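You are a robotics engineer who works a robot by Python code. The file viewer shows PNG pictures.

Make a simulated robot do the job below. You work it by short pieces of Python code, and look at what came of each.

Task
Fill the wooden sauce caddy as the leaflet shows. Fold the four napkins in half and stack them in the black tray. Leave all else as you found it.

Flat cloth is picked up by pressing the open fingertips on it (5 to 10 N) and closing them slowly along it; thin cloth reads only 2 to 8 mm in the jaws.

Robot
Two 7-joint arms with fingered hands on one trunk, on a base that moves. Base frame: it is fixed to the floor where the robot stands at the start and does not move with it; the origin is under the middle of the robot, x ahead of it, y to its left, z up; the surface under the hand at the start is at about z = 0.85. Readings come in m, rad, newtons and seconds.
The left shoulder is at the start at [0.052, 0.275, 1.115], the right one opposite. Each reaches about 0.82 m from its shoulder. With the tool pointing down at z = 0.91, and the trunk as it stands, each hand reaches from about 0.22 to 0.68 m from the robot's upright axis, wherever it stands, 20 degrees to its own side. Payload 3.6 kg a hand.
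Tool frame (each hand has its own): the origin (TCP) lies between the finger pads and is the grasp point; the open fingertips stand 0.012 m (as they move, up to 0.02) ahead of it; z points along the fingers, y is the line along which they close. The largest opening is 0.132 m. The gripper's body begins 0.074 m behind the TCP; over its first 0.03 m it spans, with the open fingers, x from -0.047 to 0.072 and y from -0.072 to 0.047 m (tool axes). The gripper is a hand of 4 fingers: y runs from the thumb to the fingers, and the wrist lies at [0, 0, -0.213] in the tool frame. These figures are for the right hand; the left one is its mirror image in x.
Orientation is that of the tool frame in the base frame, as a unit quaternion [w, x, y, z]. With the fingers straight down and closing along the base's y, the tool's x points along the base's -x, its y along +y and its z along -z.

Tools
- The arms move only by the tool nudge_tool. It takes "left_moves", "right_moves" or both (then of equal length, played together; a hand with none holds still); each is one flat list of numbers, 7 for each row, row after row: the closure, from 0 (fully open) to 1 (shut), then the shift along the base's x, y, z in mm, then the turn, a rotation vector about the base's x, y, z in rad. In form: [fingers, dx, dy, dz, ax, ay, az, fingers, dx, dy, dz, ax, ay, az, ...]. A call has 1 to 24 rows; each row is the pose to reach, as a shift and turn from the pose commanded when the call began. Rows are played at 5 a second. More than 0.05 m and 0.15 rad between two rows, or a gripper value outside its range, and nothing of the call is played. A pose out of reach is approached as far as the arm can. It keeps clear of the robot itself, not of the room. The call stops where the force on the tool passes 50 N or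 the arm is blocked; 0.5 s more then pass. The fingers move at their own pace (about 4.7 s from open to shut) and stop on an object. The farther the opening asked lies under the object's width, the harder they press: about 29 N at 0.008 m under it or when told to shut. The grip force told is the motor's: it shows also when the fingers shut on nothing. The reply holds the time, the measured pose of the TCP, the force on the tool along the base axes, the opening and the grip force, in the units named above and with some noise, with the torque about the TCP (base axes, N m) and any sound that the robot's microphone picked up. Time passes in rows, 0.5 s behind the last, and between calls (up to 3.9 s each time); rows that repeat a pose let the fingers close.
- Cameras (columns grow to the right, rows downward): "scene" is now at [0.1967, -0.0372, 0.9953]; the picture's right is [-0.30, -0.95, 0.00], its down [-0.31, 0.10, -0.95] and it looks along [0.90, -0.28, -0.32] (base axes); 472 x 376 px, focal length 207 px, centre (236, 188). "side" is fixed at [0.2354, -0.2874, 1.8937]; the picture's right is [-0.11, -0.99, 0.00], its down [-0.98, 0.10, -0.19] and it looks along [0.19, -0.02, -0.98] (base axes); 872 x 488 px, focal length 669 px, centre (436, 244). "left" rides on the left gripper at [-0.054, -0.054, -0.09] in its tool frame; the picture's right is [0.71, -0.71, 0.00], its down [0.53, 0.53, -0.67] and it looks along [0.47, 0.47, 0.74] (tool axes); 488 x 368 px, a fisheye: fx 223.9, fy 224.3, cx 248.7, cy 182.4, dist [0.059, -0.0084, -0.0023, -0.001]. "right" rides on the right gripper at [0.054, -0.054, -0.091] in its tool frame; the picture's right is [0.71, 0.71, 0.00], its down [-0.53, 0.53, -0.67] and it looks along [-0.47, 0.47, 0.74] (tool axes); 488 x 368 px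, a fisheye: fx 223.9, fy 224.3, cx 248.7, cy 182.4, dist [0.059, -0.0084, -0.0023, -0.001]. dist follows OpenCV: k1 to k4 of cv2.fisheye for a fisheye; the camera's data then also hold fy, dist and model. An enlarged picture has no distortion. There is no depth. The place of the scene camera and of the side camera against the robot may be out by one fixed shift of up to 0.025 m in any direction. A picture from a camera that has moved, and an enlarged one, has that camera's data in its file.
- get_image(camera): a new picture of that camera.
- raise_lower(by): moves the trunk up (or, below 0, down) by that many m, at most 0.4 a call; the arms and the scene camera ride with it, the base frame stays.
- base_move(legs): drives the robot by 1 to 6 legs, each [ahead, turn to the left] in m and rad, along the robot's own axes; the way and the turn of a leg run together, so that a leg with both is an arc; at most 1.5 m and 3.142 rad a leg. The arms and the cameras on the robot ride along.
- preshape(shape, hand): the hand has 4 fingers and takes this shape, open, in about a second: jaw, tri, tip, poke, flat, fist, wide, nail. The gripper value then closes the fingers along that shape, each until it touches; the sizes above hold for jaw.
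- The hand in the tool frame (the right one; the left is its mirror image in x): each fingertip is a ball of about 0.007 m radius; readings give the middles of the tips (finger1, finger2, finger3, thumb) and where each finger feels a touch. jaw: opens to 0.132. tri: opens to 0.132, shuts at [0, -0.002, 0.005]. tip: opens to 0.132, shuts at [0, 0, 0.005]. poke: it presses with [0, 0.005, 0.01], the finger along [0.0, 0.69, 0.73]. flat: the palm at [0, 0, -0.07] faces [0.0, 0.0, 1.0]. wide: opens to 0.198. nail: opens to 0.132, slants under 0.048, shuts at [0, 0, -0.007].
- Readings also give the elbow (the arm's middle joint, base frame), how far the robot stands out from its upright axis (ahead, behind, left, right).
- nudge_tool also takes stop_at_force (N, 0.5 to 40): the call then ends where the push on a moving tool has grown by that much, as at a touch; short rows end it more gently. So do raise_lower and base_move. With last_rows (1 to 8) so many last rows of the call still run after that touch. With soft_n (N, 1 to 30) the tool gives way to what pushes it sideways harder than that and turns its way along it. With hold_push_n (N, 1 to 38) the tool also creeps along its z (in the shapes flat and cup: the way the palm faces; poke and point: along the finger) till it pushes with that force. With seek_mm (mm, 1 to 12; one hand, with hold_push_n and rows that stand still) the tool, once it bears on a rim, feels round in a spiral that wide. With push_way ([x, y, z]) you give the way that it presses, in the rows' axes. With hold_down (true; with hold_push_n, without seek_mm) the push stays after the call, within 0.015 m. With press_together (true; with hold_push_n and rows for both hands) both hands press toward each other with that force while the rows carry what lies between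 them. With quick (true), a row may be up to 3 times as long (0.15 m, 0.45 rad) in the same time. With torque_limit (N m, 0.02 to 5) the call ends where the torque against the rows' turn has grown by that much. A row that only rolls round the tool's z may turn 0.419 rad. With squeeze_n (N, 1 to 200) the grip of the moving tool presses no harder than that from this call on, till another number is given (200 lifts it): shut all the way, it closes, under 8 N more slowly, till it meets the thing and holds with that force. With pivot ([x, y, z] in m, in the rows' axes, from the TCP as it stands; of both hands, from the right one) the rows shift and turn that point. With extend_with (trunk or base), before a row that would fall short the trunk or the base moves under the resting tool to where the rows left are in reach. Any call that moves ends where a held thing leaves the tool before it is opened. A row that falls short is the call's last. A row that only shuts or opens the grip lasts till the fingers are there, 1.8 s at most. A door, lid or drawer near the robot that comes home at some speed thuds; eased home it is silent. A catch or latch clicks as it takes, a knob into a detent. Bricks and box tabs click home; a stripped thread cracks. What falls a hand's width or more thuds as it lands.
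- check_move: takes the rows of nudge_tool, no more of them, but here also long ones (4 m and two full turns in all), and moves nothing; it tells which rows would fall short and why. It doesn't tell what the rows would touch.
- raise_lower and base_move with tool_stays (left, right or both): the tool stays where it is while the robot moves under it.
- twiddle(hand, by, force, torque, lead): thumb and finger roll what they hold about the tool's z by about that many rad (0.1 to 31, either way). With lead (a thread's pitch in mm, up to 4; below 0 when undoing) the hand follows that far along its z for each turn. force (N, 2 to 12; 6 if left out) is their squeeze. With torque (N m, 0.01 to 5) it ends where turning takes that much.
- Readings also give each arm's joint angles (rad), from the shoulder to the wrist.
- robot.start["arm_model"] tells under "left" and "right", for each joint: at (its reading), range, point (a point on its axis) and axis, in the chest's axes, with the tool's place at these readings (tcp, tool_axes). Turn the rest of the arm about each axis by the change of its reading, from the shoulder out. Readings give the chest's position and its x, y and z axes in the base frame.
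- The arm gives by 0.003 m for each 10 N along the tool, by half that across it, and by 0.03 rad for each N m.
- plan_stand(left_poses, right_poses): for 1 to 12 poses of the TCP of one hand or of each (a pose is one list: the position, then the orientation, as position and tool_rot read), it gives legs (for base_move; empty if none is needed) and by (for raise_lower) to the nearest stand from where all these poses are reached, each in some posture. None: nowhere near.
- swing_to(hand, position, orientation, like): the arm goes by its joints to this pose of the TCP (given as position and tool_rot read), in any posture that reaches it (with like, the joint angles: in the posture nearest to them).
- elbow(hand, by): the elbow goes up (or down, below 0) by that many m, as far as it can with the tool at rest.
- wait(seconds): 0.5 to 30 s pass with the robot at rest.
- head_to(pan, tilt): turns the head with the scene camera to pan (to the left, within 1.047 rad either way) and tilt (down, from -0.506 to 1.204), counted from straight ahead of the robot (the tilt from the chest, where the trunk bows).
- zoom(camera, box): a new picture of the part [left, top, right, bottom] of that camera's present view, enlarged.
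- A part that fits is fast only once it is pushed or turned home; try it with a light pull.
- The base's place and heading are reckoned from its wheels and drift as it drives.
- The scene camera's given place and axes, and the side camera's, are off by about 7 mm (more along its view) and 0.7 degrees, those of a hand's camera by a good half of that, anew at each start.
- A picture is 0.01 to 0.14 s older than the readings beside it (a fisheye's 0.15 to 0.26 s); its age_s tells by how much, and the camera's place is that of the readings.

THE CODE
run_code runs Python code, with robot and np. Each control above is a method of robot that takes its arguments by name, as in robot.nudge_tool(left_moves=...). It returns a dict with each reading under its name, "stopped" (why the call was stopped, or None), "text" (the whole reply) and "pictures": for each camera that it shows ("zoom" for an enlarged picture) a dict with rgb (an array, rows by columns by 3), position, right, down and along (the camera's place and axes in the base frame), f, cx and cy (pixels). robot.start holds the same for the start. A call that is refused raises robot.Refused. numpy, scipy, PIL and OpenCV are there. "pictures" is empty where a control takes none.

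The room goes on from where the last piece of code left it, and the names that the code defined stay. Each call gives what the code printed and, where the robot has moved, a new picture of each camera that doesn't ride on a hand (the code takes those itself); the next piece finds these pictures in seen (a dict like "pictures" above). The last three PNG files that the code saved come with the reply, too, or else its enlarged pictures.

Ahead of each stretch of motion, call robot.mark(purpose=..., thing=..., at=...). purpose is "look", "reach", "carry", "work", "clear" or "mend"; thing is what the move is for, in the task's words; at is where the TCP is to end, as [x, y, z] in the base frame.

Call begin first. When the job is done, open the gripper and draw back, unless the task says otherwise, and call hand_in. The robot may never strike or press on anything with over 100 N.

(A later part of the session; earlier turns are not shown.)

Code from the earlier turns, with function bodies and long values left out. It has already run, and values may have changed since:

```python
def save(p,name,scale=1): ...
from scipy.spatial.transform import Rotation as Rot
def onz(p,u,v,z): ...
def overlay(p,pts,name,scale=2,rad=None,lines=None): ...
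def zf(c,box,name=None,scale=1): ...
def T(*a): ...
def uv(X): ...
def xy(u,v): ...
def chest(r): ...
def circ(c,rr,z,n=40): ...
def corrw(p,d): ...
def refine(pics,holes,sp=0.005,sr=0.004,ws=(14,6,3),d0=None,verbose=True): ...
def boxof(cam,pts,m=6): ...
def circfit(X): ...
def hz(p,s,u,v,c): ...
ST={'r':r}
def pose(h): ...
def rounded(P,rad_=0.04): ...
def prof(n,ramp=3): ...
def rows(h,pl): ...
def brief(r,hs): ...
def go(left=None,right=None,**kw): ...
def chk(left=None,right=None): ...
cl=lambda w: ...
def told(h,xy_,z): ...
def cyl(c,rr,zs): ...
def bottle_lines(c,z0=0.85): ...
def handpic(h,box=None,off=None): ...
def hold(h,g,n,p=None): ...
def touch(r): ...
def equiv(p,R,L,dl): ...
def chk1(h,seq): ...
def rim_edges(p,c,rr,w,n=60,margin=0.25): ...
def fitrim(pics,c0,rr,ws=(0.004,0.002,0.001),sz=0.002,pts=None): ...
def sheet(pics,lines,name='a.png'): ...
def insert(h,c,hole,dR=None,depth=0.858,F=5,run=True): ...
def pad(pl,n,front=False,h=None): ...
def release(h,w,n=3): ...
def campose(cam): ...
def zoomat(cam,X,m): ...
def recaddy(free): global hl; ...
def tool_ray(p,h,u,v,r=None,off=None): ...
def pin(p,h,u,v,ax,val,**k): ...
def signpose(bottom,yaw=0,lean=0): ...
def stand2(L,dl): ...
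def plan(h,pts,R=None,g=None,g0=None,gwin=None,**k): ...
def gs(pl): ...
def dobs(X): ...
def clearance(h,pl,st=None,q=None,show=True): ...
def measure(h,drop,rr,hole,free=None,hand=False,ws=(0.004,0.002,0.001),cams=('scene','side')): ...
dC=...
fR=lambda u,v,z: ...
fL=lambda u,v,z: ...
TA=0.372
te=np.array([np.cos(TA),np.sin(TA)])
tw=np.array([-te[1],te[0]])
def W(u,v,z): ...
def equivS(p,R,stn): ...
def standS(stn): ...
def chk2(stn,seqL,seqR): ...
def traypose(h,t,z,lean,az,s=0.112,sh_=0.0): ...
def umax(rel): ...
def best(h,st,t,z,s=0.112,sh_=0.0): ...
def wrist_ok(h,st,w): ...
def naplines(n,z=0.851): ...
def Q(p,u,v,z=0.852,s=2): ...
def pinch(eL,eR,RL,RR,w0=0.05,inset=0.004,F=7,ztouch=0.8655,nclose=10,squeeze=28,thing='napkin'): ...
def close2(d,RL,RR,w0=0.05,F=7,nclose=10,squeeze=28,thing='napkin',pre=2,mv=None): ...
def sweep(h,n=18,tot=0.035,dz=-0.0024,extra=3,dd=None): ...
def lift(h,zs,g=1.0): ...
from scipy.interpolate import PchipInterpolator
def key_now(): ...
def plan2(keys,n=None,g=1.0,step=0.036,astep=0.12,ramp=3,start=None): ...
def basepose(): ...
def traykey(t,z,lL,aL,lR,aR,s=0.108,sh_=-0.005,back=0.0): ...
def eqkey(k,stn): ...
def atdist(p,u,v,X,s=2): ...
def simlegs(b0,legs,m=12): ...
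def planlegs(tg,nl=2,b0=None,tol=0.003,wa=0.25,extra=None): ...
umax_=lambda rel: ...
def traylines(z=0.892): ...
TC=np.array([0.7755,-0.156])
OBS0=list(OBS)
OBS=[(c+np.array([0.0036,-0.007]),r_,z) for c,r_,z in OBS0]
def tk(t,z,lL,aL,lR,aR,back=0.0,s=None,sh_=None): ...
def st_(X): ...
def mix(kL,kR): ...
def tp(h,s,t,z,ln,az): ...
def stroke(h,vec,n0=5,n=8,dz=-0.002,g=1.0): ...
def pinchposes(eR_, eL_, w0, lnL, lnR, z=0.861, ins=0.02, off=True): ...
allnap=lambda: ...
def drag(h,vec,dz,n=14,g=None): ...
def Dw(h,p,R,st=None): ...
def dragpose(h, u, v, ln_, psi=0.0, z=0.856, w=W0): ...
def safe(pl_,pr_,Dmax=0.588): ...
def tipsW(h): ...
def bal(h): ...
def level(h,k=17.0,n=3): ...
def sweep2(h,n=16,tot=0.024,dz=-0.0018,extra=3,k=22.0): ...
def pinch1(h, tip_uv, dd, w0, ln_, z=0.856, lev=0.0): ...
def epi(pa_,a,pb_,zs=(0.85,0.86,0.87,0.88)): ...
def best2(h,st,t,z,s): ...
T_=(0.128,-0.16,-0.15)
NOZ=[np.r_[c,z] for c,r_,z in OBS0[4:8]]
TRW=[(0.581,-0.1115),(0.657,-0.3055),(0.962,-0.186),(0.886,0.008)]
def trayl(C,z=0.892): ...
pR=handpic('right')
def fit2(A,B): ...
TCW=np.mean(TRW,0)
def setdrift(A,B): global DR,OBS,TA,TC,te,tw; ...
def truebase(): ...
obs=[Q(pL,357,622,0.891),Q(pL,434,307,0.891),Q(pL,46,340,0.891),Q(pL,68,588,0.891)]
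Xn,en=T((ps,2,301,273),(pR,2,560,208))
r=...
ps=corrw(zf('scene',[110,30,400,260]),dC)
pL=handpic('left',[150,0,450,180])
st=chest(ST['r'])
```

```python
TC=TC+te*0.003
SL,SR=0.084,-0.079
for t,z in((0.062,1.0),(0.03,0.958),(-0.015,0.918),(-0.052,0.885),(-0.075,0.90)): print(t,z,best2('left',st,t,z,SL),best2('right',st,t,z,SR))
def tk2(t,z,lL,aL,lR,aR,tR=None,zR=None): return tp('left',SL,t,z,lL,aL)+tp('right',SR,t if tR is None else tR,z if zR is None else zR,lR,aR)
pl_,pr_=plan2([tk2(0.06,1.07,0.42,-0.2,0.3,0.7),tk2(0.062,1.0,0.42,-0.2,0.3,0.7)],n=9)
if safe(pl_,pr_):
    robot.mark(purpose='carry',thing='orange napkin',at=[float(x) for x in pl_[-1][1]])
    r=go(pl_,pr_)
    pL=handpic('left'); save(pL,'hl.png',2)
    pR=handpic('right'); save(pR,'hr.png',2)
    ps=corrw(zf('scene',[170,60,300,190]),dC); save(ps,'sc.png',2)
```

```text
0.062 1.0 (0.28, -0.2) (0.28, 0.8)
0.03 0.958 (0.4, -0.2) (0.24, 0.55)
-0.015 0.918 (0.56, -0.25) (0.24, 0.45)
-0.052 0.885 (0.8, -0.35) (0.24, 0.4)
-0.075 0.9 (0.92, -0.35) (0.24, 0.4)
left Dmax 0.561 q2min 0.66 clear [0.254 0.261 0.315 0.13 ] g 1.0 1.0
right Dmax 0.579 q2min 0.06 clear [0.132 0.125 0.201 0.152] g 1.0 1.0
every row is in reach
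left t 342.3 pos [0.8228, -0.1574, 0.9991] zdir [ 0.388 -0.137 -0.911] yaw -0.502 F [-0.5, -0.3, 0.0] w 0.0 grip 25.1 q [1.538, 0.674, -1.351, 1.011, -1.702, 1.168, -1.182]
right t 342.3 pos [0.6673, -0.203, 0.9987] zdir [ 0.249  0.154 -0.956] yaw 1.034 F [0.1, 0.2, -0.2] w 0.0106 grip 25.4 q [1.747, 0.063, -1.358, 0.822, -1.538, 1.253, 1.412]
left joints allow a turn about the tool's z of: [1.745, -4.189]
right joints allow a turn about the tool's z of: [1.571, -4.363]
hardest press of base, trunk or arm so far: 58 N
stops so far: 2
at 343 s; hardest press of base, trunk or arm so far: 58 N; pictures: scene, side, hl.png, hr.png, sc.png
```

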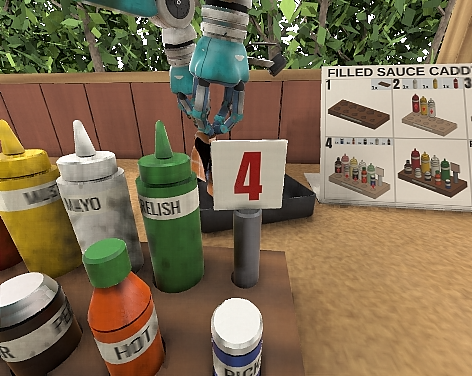

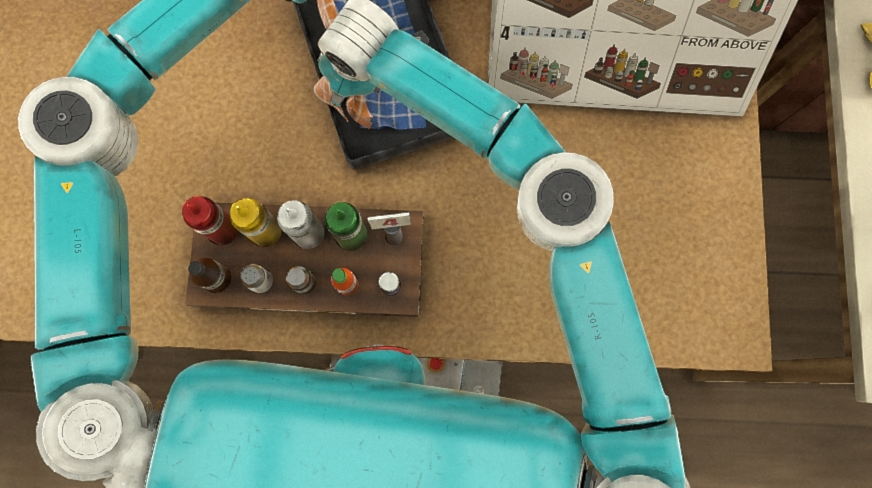

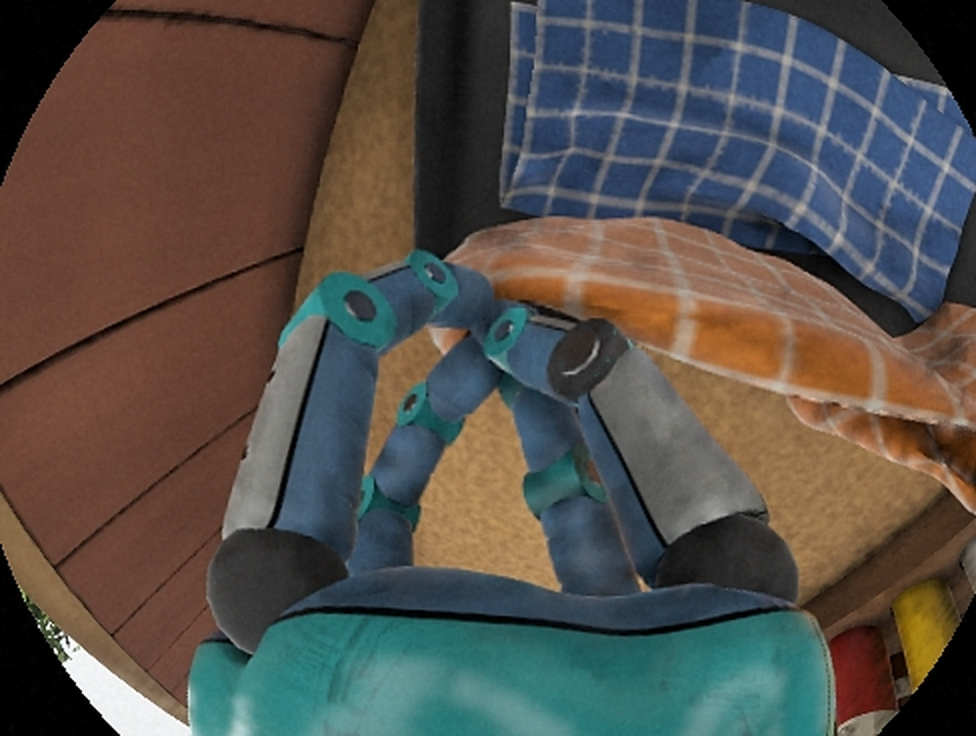

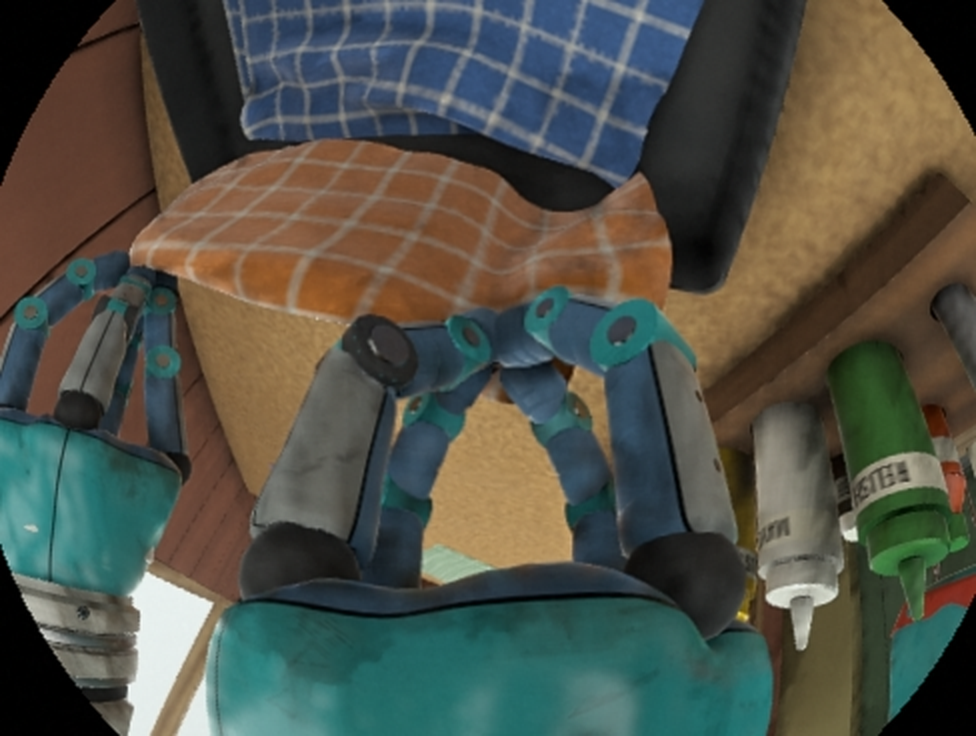

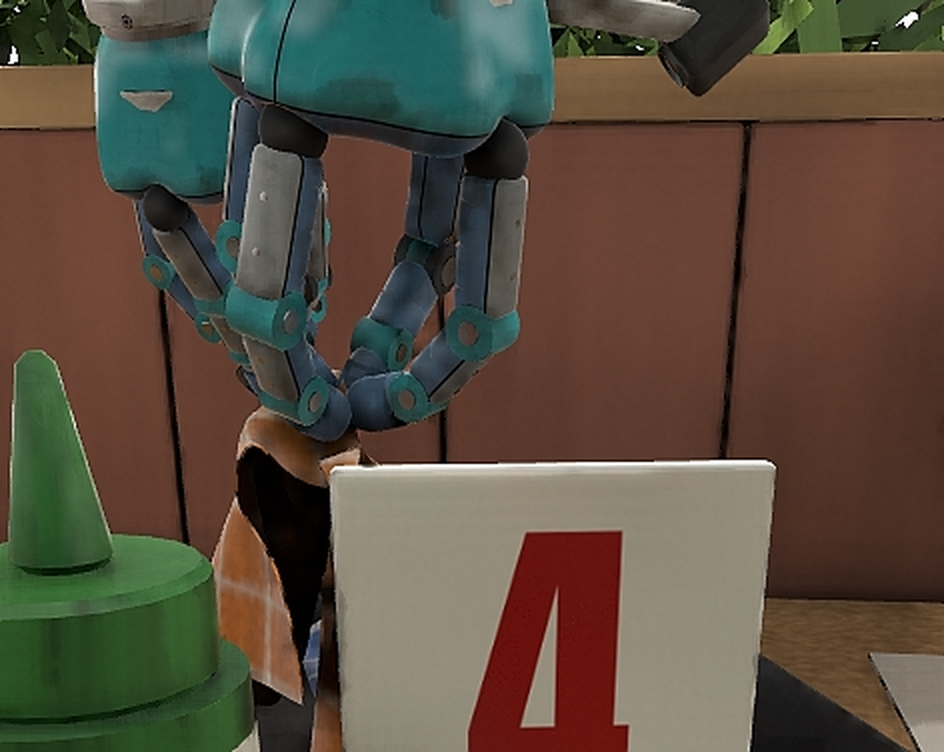

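```python
for tE,zE,lE in((-0.052,0.887,0.8),(-0.045,0.89,0.72)):
    keys=[tk2(0.076,0.978,0.40,-0.2,0.32,0.8),tk2(0.04,0.96,0.44,-0.2,0.27,0.6),tk2(-0.012,0.92,0.6,-0.27,0.26,0.45),tk2(tE,zE,lE,-0.33,0.26,0.4,tR=-0.052,zR=0.884)]
    pl_,pr_=plan2(keys,n=15,ramp=2)
    safe(pl_,pr_); clearance('left',pl_[-4:])
print(ST['r']['left_elbow'])
```

```text
left Dmax 0.582 q2min 0.36 clear [0.177 0.258 0.306 0.035] g 1.0 1.0
right Dmax 0.578 q2min 0.04 clear [0.12  0.12  0.189 0.121] g 1.0 1.0
every row is in reach
[ 0.847 -0.25   0.902] [0.19  0.286 0.312 0.051] 0.0001 [ 1.4   0.4  -1.42  0.79 -1.97  0.73 -1.  ] [0.52 0.   1.13]
[ 0.85  -0.259  0.895] [0.183 0.288 0.311 0.043] 0.0001 [ 1.38  0.38 -1.43  0.78 -2.02  0.67 -0.96] [0.52 0.   1.12]
[ 0.851 -0.265  0.89 ] [0.179 0.29  0.311 0.037] 0.0001 [ 1.37  0.36 -1.44  0.76 -2.07  0.62 -0.91] [ 0.52 -0.    1.12]
[ 0.852 -0.268  0.887] [0.177 0.291 0.31  0.034] 0.0001 [ 1.36  0.35 -1.44  0.75 -2.1   0.6  -0.89] [ 0.52 -0.    1.11]
left Dmax 0.585 q2min 0.35 clear [0.188 0.258 0.305 0.041] g 1.0 1.0
right Dmax 0.578 q2min 0.04 clear [0.12  0.119 0.189 0.121] g 1.0 1.0
every row is in reach
[ 0.846 -0.245  0.906] [0.197 0.285 0.314 0.055] 0.0001 [ 1.41  0.4  -1.41  0.78 -1.92  0.78 -1.06] [0.52 0.   1.14]
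[ 0.848 -0.252  0.899] [0.192 0.287 0.314 0.048] 0.0001 [ 1.4   0.38 -1.41  0.75 -1.94  0.73 -1.04] [ 0.52 -0.    1.13]
[ 0.85  -0.258  0.893] [0.189 0.289 0.315 0.043] 0.0001 [ 1.39  0.36 -1.41  0.72 -1.96  0.69 -1.04] [ 0.52 -0.01  1.12]
[ 0.85  -0.261  0.89 ] [0.188 0.29  0.315 0.041] 0.0002 [ 1.38  0.35 -1.41  0.71 -1.96  0.68 -1.03] [ 0.52 -0.01  1.12]
[0.5293, 0.071, 1.203]
at 343 s; hardest press of base, trunk or arm so far: 58 N; pictures: scene, side
```

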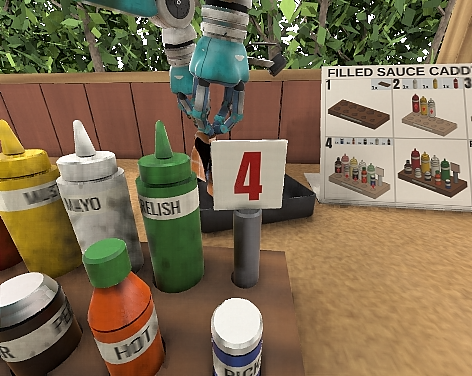

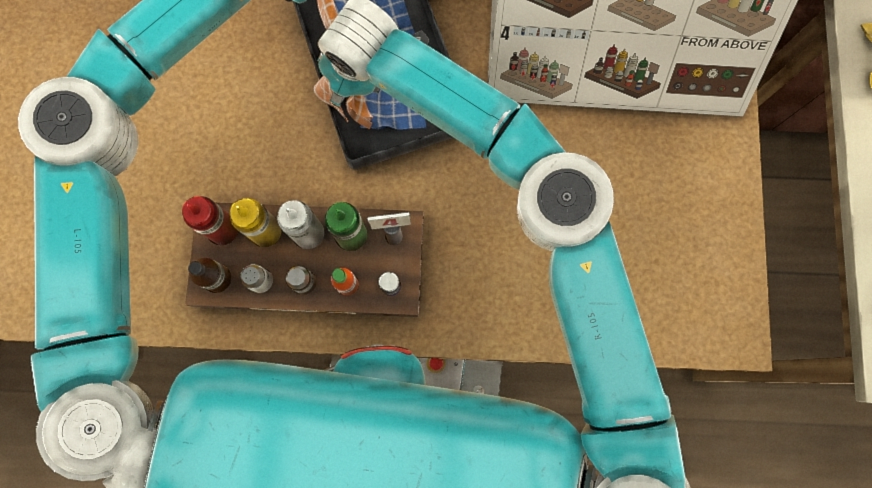

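```python
robot.mark(purpose='work',thing='orange napkin',at=[float(x) for x in pl_[-1][1]])
r=go(pl_,pr_); print(r['left_elbow'],r['chest position'])
pL=handpic('left'); save(pL,'hl.png',2)
pR=handpic('right'); save(pR,'hr.png',2)
pz=zf('side',[290,0,480,180]); save(pz,'sd.png',1.3)
```

```text
left t 346.5 pos [0.851, -0.2615, 0.8899] zdir [ 0.587 -0.295 -0.754] yaw -0.514 F [-1.1, -0.2, 0.5] w 0.0 grip 25.1 q [1.388, 0.347, -1.421, 0.71, -1.96, 0.681, -1.035]
right t 346.5 pos [0.6961, -0.3137, 0.8844] zdir [ 0.249  0.068 -0.966] yaw 1.024 F [0.5, 0.5, 0.0] w 0.0106 grip 25.1 q [1.534, 0.159, -1.482, 0.796, -1.623, 1.124, 1.276]
left joints allow a turn about the tool's z of: [1.92, -4.363]
right joints allow a turn about the tool's z of: [1.745, -4.189]
hardest press of base, trunk or arm so far: 58 N
stops so far: 2
[0.517, -0.0099, 1.1229] [0.1186, -0.209, 1.1679]
at 347 s; hardest press of base, trunk or arm so far: 58 N; pictures: scene, side, hl.png, hr.png, sd.png
```

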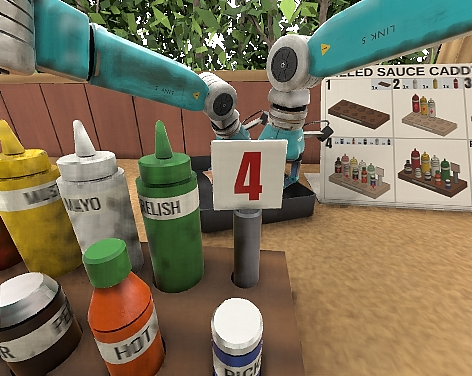

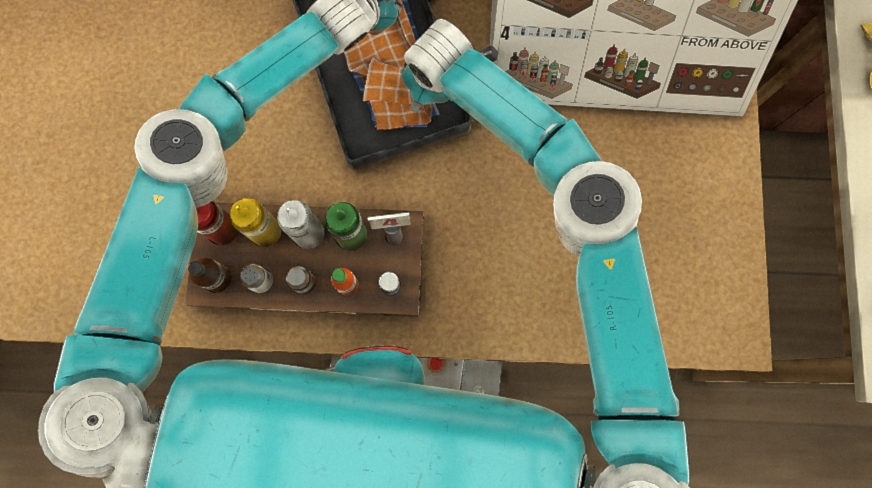

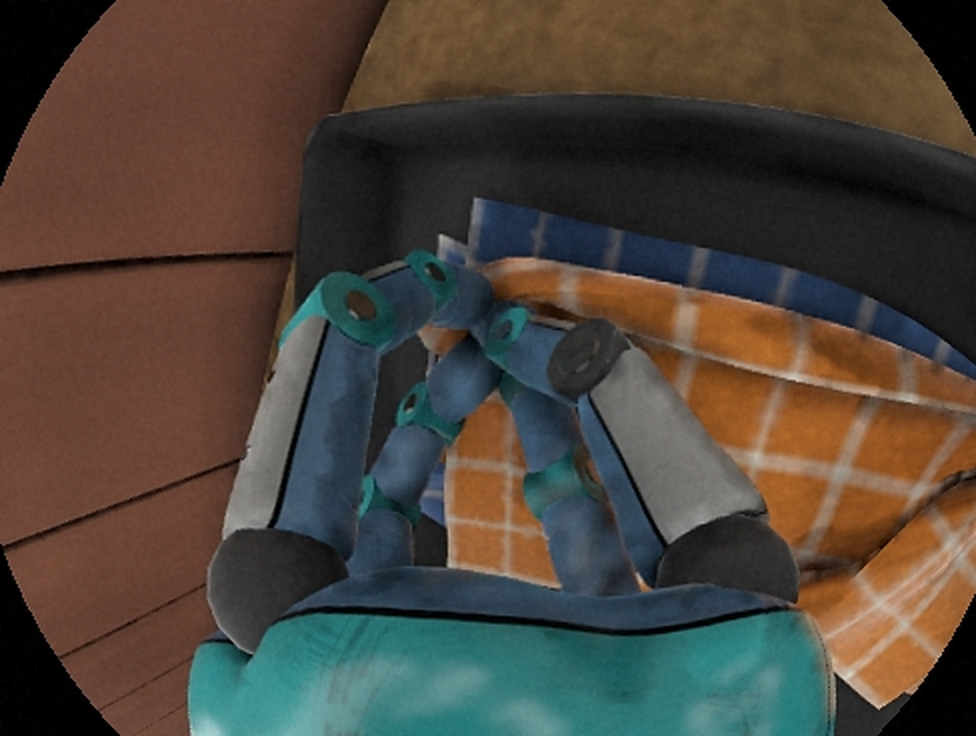

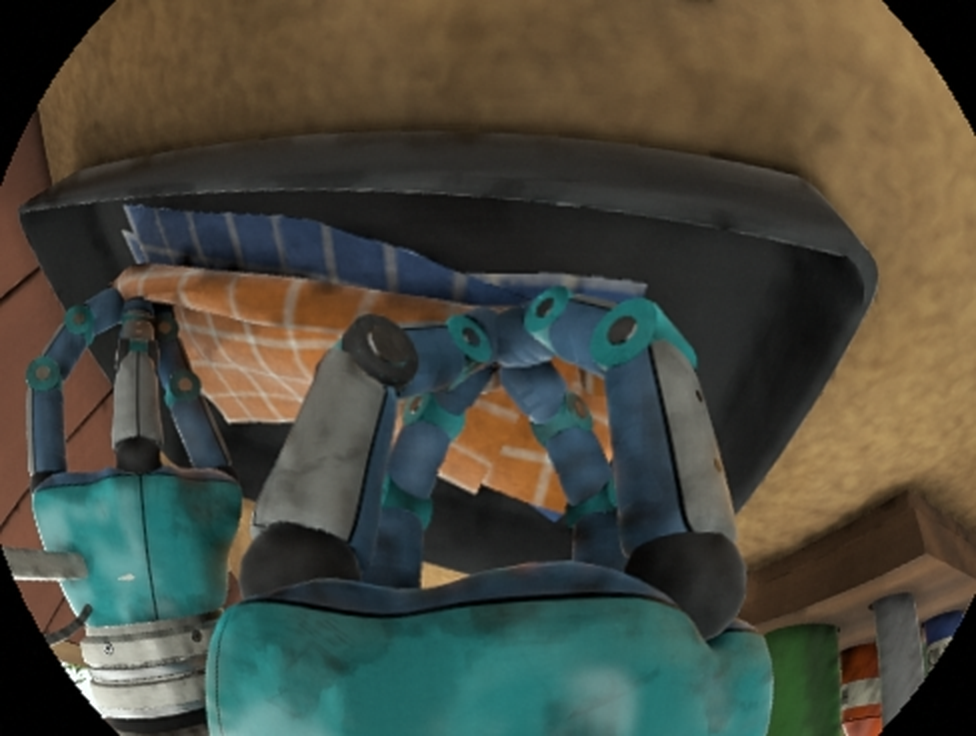

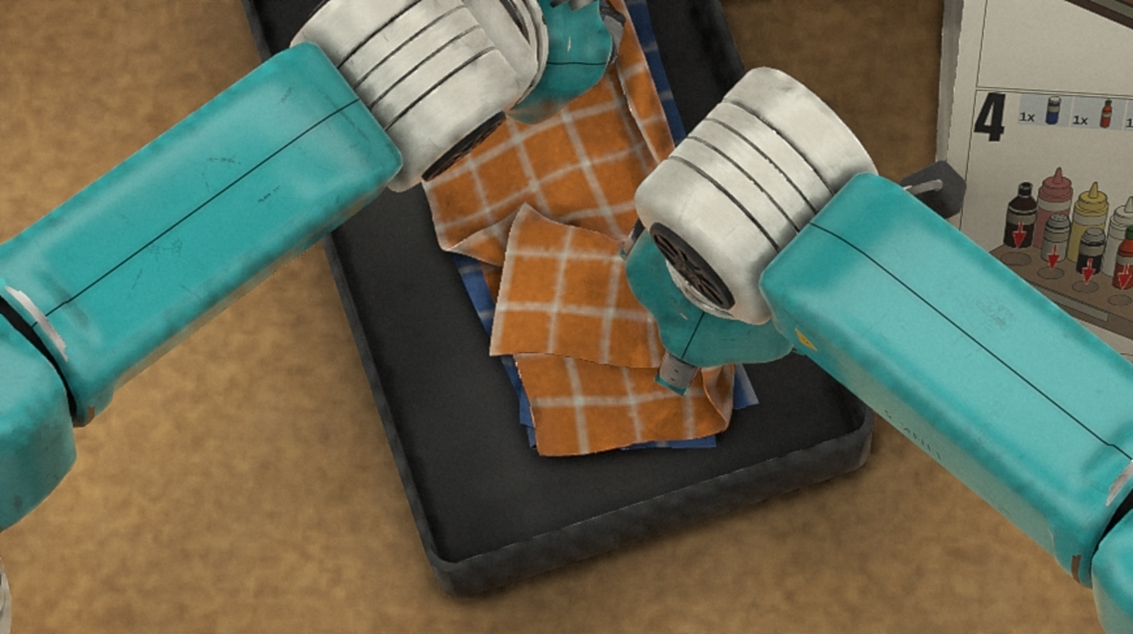

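```python
TW3=np.r_[W(*(TC+tw),0)-W(*TC,0)]; TE3=np.r_[W(*(TC+te),0)-W(*TC,0)]
k0=key_now(); g_=cl(0.024)
kA=tk2(-0.052,0.889,0.78,-0.33,0.26,0.4,tR=-0.060,zR=0.884)
kB=tk2(-0.052,0.912,0.78,-0.33,0.26,0.4,tR=-0.064,zR=0.91)
kC=tp('left',0.075,0.01,0.965,0.45,-0.25)+tp('right',-0.125,-0.05,0.975,0.12,0.4)
p1,p2=plan2([kA],n=6,ramp=1,g=g_); q1,q2=plan2([kB,kC],n=8,ramp=2,g=g_,start=kA)
pl_,pr_=p1+q1,p2+q2
if safe(pl_,pr_):
    robot.mark(purpose='clear',thing='orange napkin',at=[float(x) for x in pl_[-1][1]])
    r=go(pl_,pr_)
    pL=handpic('left',[200,30,488,290]); save(pL,'hl.png',2)
    pR=handpic('right',[40,60,300,260]); save(pR,'hr.png',2)
    pz=zf('side',[290,0,480,180]); save(pz,'sd.png',1.3)
```

```text
left Dmax 0.586 q2min 0.34 clear [0.18  0.27  0.313 0.037] g 0.82 0.82
right Dmax 0.578 q2min 0.16 clear [0.15  0.144 0.229 0.123] g 0.82 0.82
every row is in reach
left t 349.8 pos [0.8272, -0.21, 0.9656] zdir [ 0.397 -0.169 -0.902] yaw -0.513 F [-0.7, 0.0, 0.3] w 0.0258 grip 0.1 q [1.522, 0.501, -1.367, 0.831, -1.716, 1.089, -1.197]
right t 349.8 pos [0.6523, -0.3223, 0.975] zdir [ 0.112  0.034 -0.993] yaw 1.043 F [0.0, 0.1, -0.2] w 0.024 grip 0.1 q [1.67, 0.305, -1.417, 1.016, -1.491, 1.382, 1.346]
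left joints allow a turn about the tool's z of: [1.745, -4.189]
right joints allow a turn about the tool's z of: [1.571, -4.363]
hardest press of base, trunk or arm so far: 58 N
stops so far: 2
at 350 s; hardest press of base, trunk or arm so far: 58 N; pictures: scene, side, hl.png, hr.png, sd.png
```

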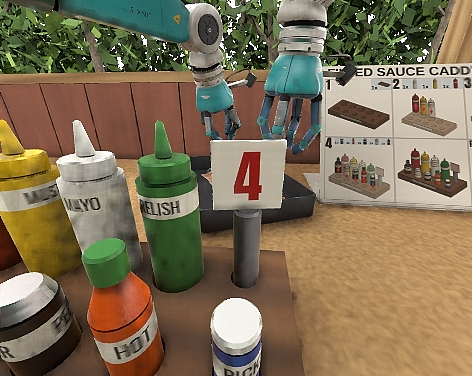

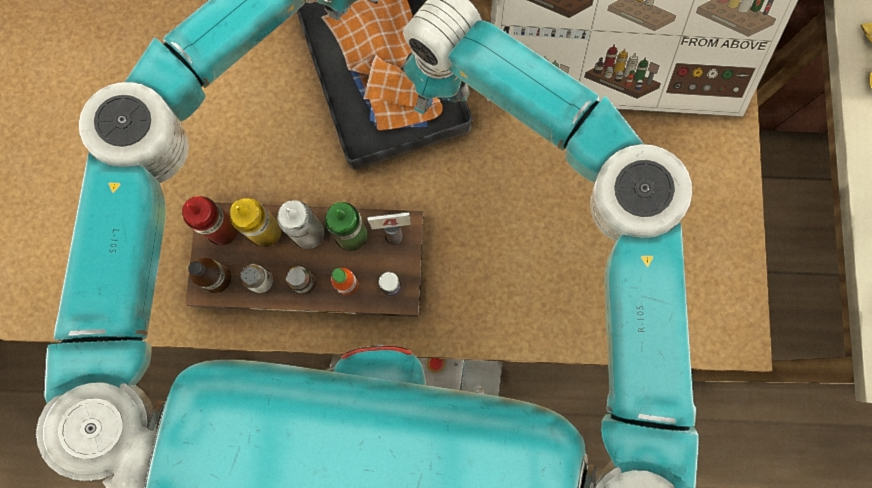

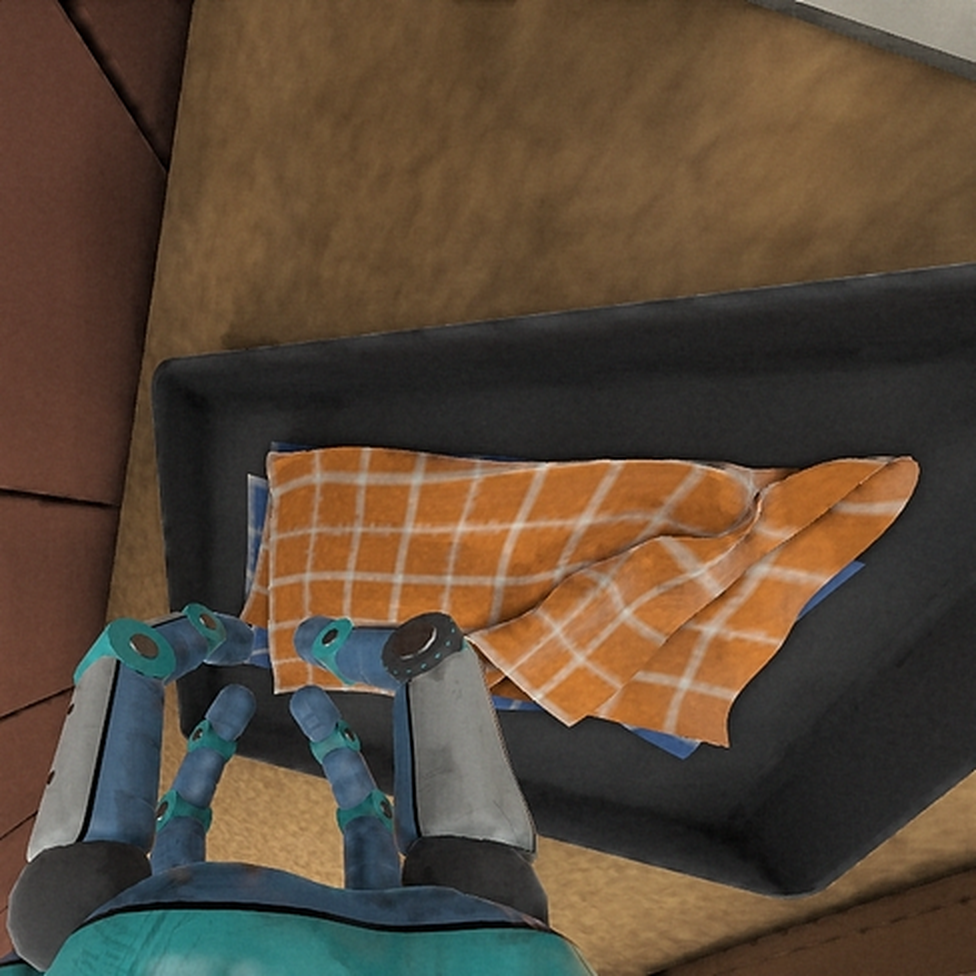

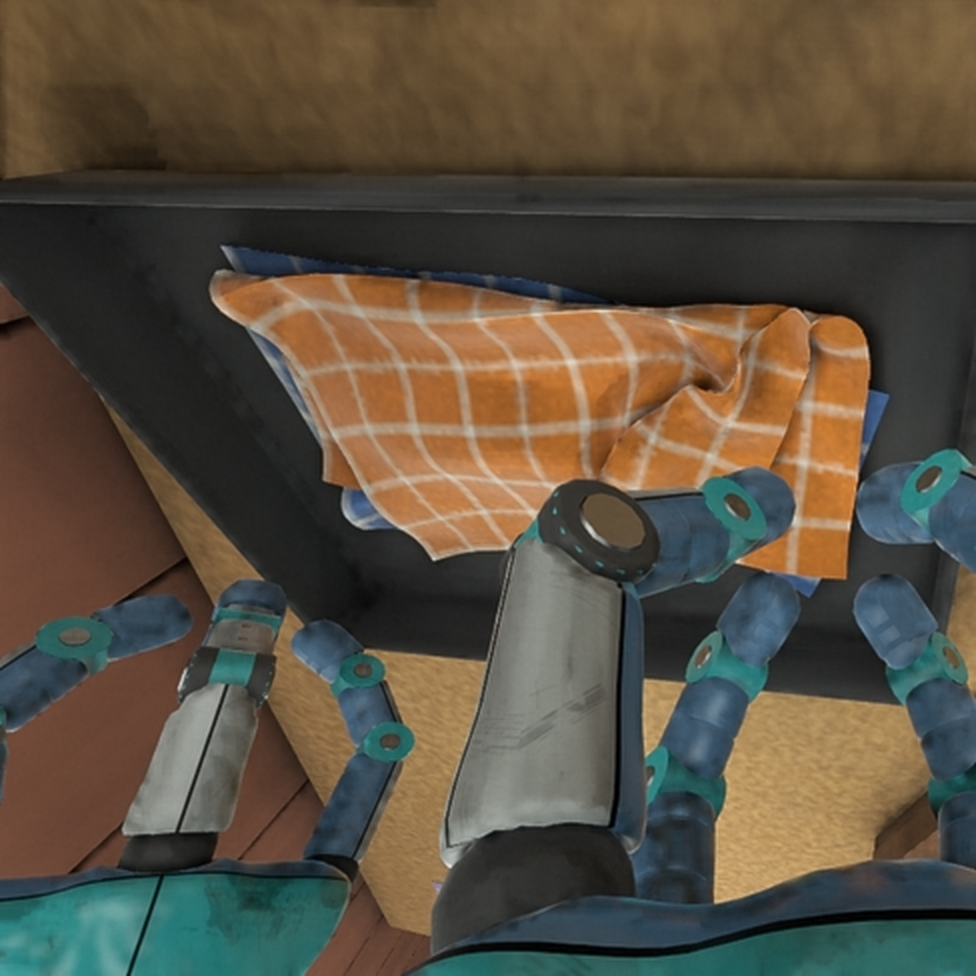

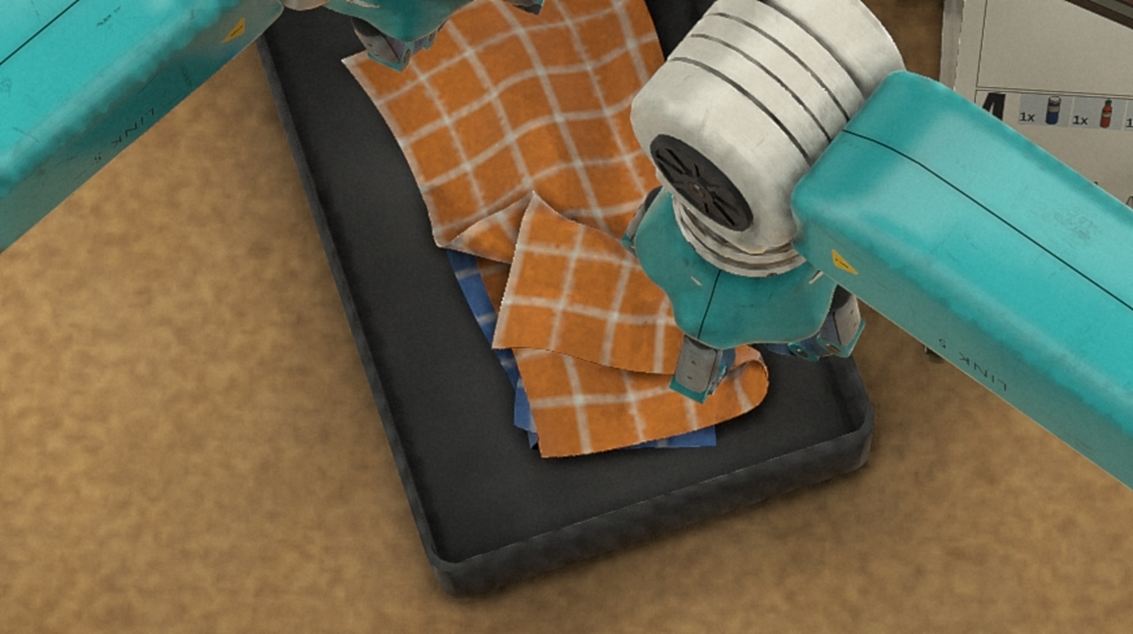

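```python
pzc=corrw(pz,np.zeros(6))
for nm,a,b in(('near bottom',(728,747),(847,578)),('far top',(274,694),(435,560)),('far bottom',(243,620),(322,483)),('far fold',(268,452),(213,275)),('near fold',(915,462),(865,325)),('apex',(757,500),(735,385)),('lip mid',(607,557),(645,417)),('lip2',(660,538),(690,390))):
    X,e=T((pL,2,*a),(pR,2,*b)); print(nm,st_(X),round(X[2],4),e)
# side camera is fixed in the world: bring its rays into the told frame
def sideQ(p,u,v,z,s=1.3):
    w=uv(onz(p,u/s,v/s,z)); return DR[0]@w+DR[1]
def sideT(a,pa_,b,s=1.3):
    best_=None
    for z in np.arange(0.85,0.91,0.001):
        A=sideQ(pz,*a,z,s); B=Q(pa_,*b,z=z); d_=np.linalg.norm(A-B)
        if best_ is None or d_<best_[0]: best_=(d_,z,B)
    return st_(W(*best_[2],0)),round(best_[1],3),round(best_[0],4)
for nm,a,b in(('near bottom',(541,457),(728,747)),('top corner',(494,348),(570,726)),('lip tip',(533,192),(466,636))): print(nm,sideT(a,pL,b))
for nm,a in(('lower fold hem',(440,245)),('lower fold2',(515,265)),('far top',(342,61)),('near bottom',(541,457))): print(nm,st_(W(*sideQ(pz,*a,0.868),0)))
```

```text
near bottom [-0.1188  0.042 ] 0.8704 [0.1 0.1]
far top [0.1126 0.0733] 0.8445 [1.3 1.3]
far bottom [0.1327 0.0164] 0.8584 [1.6 1.6]
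far fold [ 0.1174 -0.074 ] 0.8598 [2.7 2.7]
near fold [-0.1206 -0.0658] 0.8598 [3.5 3.5]
apex [-0.0774 -0.0513] 0.8759 [4.9 4.9]
lip mid [-0.0419 -0.033 ] 0.8718 [1.9 1.9]
lip2 [-0.0589 -0.0413] 0.866 [1.6 1.6]
near bottom (array([-0.119 ,  0.0421]), np.float64(0.87), np.float64(0.0003))
top corner (array([-0.0607,  0.047 ]), np.float64(0.866), np.float64(0.0012))
lip tip (array([0.0023, 0.005 ]), np.float64(0.873), np.float64(0.0011))
lower fold hem [-0.006   0.0541]
lower fold2 [-0.0265  0.0246]
far top [0.0967 0.0696]
near bottom [-0.1185  0.0418]
at 350 s; hardest press of base, trunk or arm so far: 58 N; pictures: none, as the robot has not moved
```

```python
st=chest(ST['r'])
for s,t in((0.003,-0.024),(-0.025,0.008),(-0.09,0.036)): print(best2('left',st,t,0.88,s))
kR=tp('right',-0.215,-0.10,1.075,0.05,0.4)
k1=tp('left',0.02,-0.015,0.93,0.3,-0.3)+tp('right',-0.19,-0.08,1.05,0.07,0.4)
k2=tp('left',0.006,-0.026,0.884,0.28,-0.3)+kR
pl_,pr_=plan2([k1,k2],n=8,ramp=2,g=1.0); pr_=[(cl(0.024),p,R) for _,p,R in pr_]
if safe(pl_,pr_):
    robot.mark(purpose='mend',thing='orange napkin',at=[float(x) for x in pl_[-1][1]])
    r=go(pl_,pr_,squeeze_n=8)
    pL=handpic('left',[150,60,450,300]); save(pL,'hl.png',2)
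    pR=handpic('right',[40,60,260,240]); save(pR,'hr.png',2)
    pz=zf('side',[290,0,480,180]); save(pz,'sd.png',1.3)
```

```text
(0.28, -0.35)
(0.08, -0.4)
(0.0, 0.35)
left Dmax 0.588 q2min 0.27 clear [0.195 0.227 0.292 0.06 ] g 1.0 1.0
right Dmax 0.548 q2min 0.33 clear [0.143 0.121 0.229 0.183] g 0.82 0.82
every row is in reach
at 350 s; hardest press of base, trunk or arm so far: 58 N; pictures: scene, side
```

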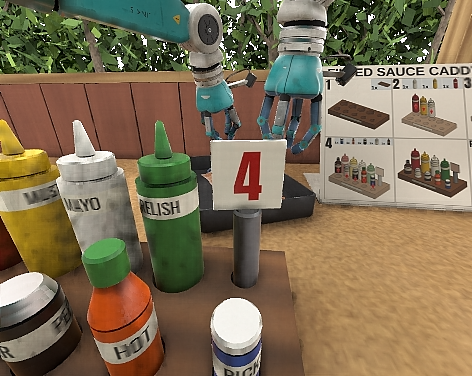

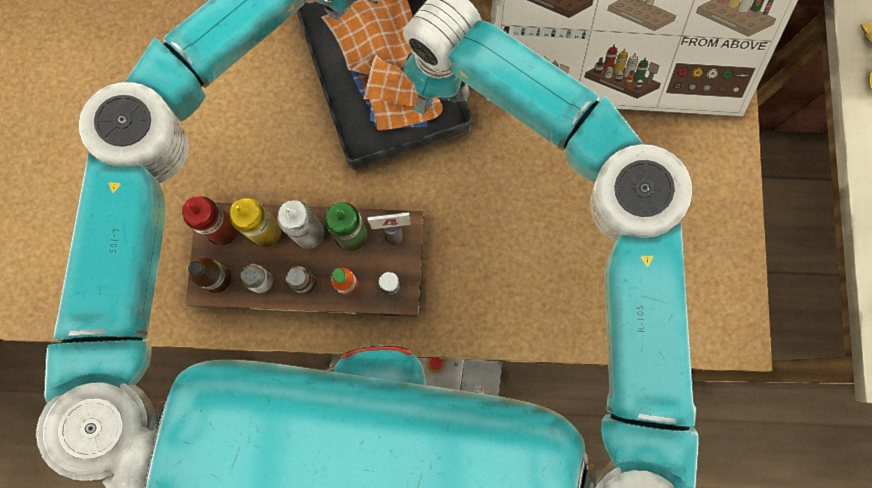

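```python
k1=tp('left',0.025,-0.01,0.925,0.36,-0.3)+tp('right',-0.19,-0.08,1.05,0.07,0.4)
k2=tp('left',0.011,-0.020,0.877,0.31,-0.32)+kR
pl_,pr_=plan2([k1,k2],n=8,ramp=2,g=1.0); pr_=[(cl(0.024),p,R) for _,p,R in pr_]
if safe(pl_,pr_):
    robot.mark(purpose='mend',thing='orange napkin',at=[float(x) for x in pl_[-1][1]])
    r=go(pl_,pr_,squeeze_n=8)
    pL=handpic('left',[150,60,450,300]); save(pL,'hl.png',2)
    pR=handpic('right',[40,60,260,240]); save(pR,'hr.png',2)
    pz=zf('side',[290,0,480,180]); save(pz,'sd.png',1.3)
```

```text
left Dmax 0.583 q2min 0.32 clear [0.188 0.228 0.288 0.058] g 1.0 1.0
right Dmax 0.548 q2min 0.33 clear [0.143 0.121 0.228 0.183] g 0.82 0.82
every row is in reach
left t 352.0 pos [0.7736, -0.2564, 0.8761] zdir [ 0.276 -0.138 -0.951] yaw -0.515 F [-0.1, -0.1, 0.3] w 0.0 grip 7.7 q [1.44, 0.323, -1.407, 0.74, -1.709, 1.091, -1.134]
right t 352.0 pos [0.578, -0.3946, 1.0752] zdir [ 0.052  0.009 -0.999] yaw 1.048 F [-0.1, 0.2, -0.2] w 0.024 grip 0.0 q [1.761, 0.668, -1.333, 1.456, -1.351, 1.569, 1.461]
left joints allow a turn about the tool's z of: [1.745, -4.189]
right joints allow a turn about the tool's z of: [1.571, -4.363]
hardest press of base, trunk or arm so far: 58 N
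stops so far: 2
at 354 s; hardest press of base, trunk or arm so far: 58 N; pictures: scene, side, hl.png, hr.png, sd.png
```

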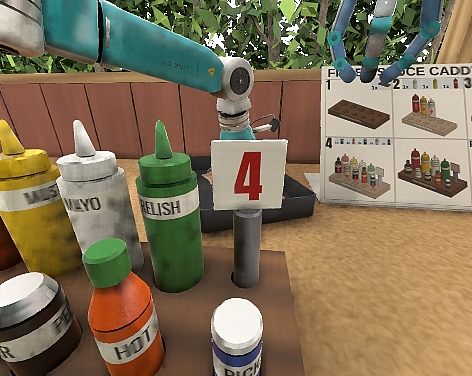

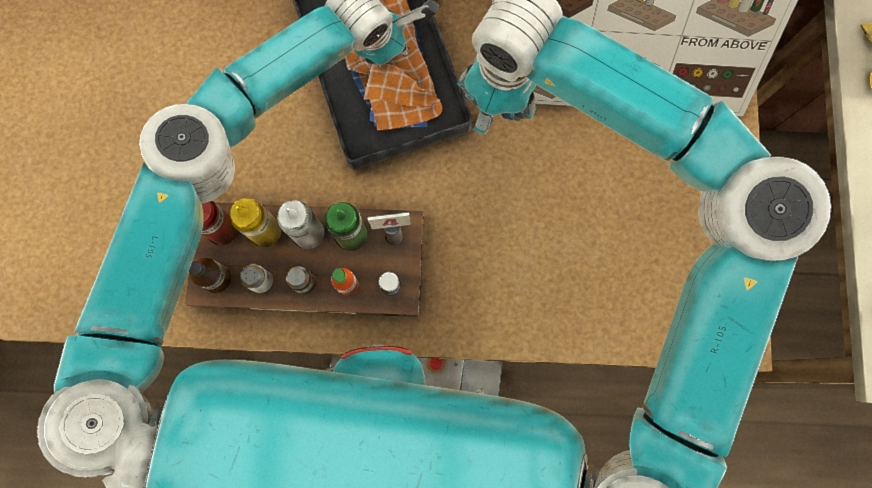

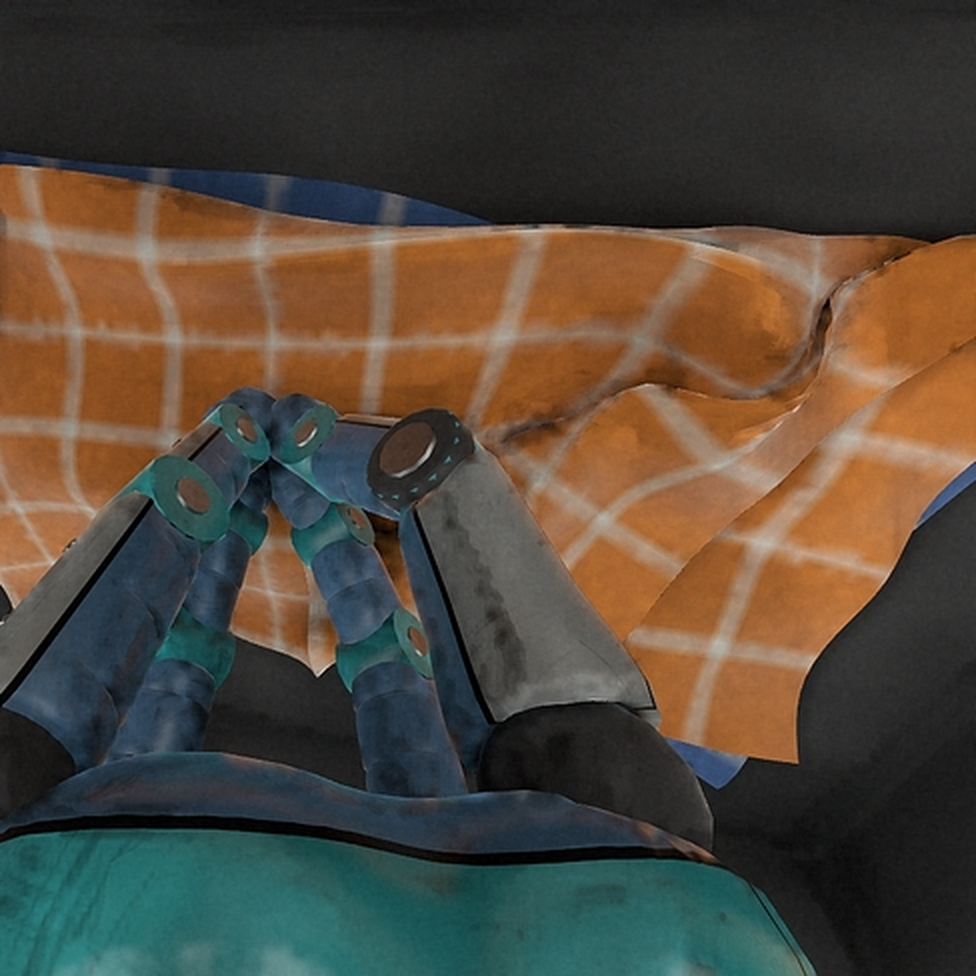

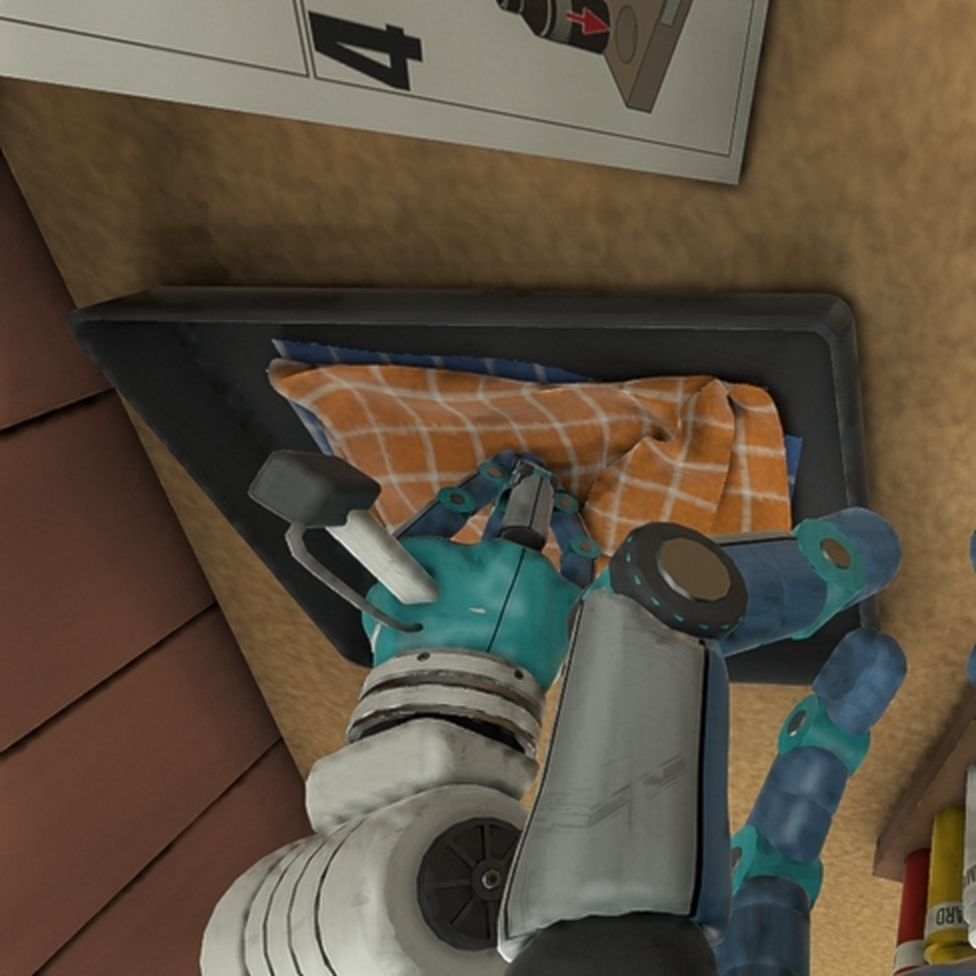

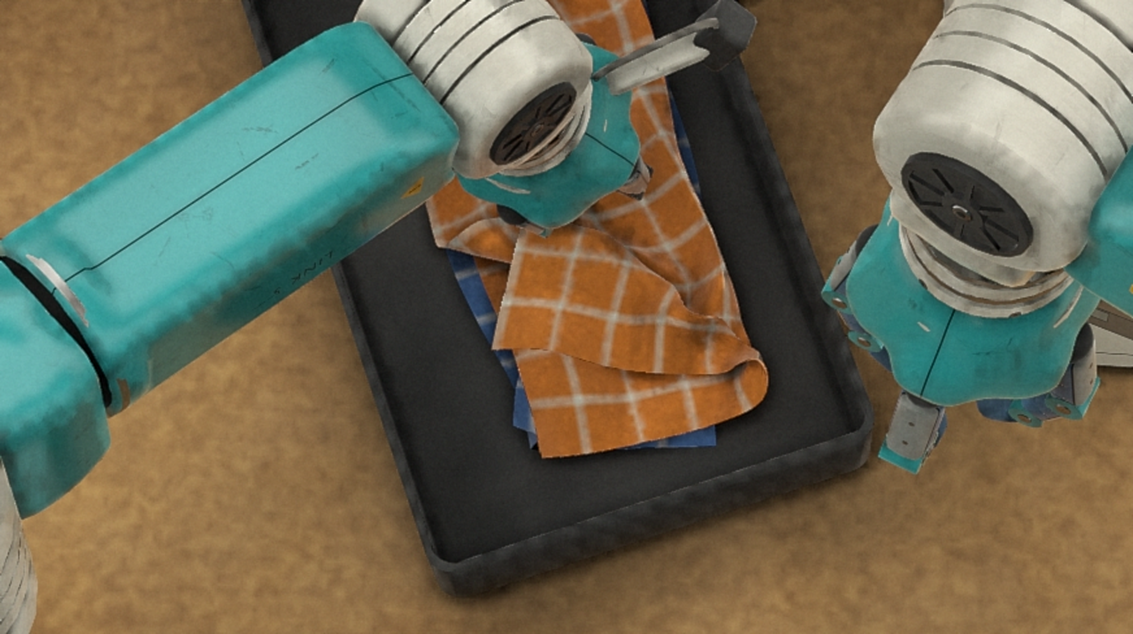

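```python
def path1(h,keys,n,g,ramp=2):
    k0=key_now(); o=k0[2:] if h=='left' else k0[:2]; p0,R0=pose(h)
    P=np.array([p0]+[k[0] for k in keys]); RV=np.array([np.zeros(3)]+[(k[1]*R0.inv()).as_rotvec() for k in keys])
    s=np.r_[0,np.cumsum(np.maximum(np.linalg.norm(np.diff(P,axis=0),axis=1),0.3*np.linalg.norm(np.diff(RV,axis=0),axis=1))+1e-6)]
    I=PchipInterpolator(s,np.c_[P,RV]); return [(g,I(f*s[-1])[:3],Rot.from_rotvec(I(f*s[-1])[3:])*R0) for f in prof(n,ramp)]
pl_=path1('left',[tp('left',0.0,-0.012,0.873,0.25,-0.32),tp('left',-0.025,0.006,0.874,0.12,-0.35),tp('left',-0.055,0.02,0.877,0.02,-0.35)],10,1.0)
if safe(pl_,None):
    robot.mark(purpose='mend',thing='orange napkin',at=[float(x) for x in pl_[-1][1]])
    r=go(pl_,None)
    pL=handpic('left',[100,30,420,300]); save(pL,'hl.png',2)
    pR=handpic('right',[90,90,280,240]); save(pR,'hr.png',2)
    pz=zf('side',[290,0,480,180]); save(pz,'sd.png',1.3)
```

```text
left Dmax 0.583 q2min 0.32 clear [0.17  0.164 0.244 0.058] g 1.0 1.0
every row is in reach
left t 358.4 pos [0.6994, -0.2343, 0.8774] zdir [ 0.016 -0.01  -1.   ] yaw -0.528 F [0.1, -0.1, 0.2] w 0.0 grip 7.7 q [1.449, 0.382, -1.403, 0.908, -1.583, 1.37, -1.079]
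left joints allow a turn about the tool's z of: [1.92, -4.014]
hardest press of base, trunk or arm so far: 58 N
stops so far: 2
at 360 s; hardest press of base, trunk or arm so far: 58 N; pictures: scene, side, hl.png, hr.png, sd.png
```

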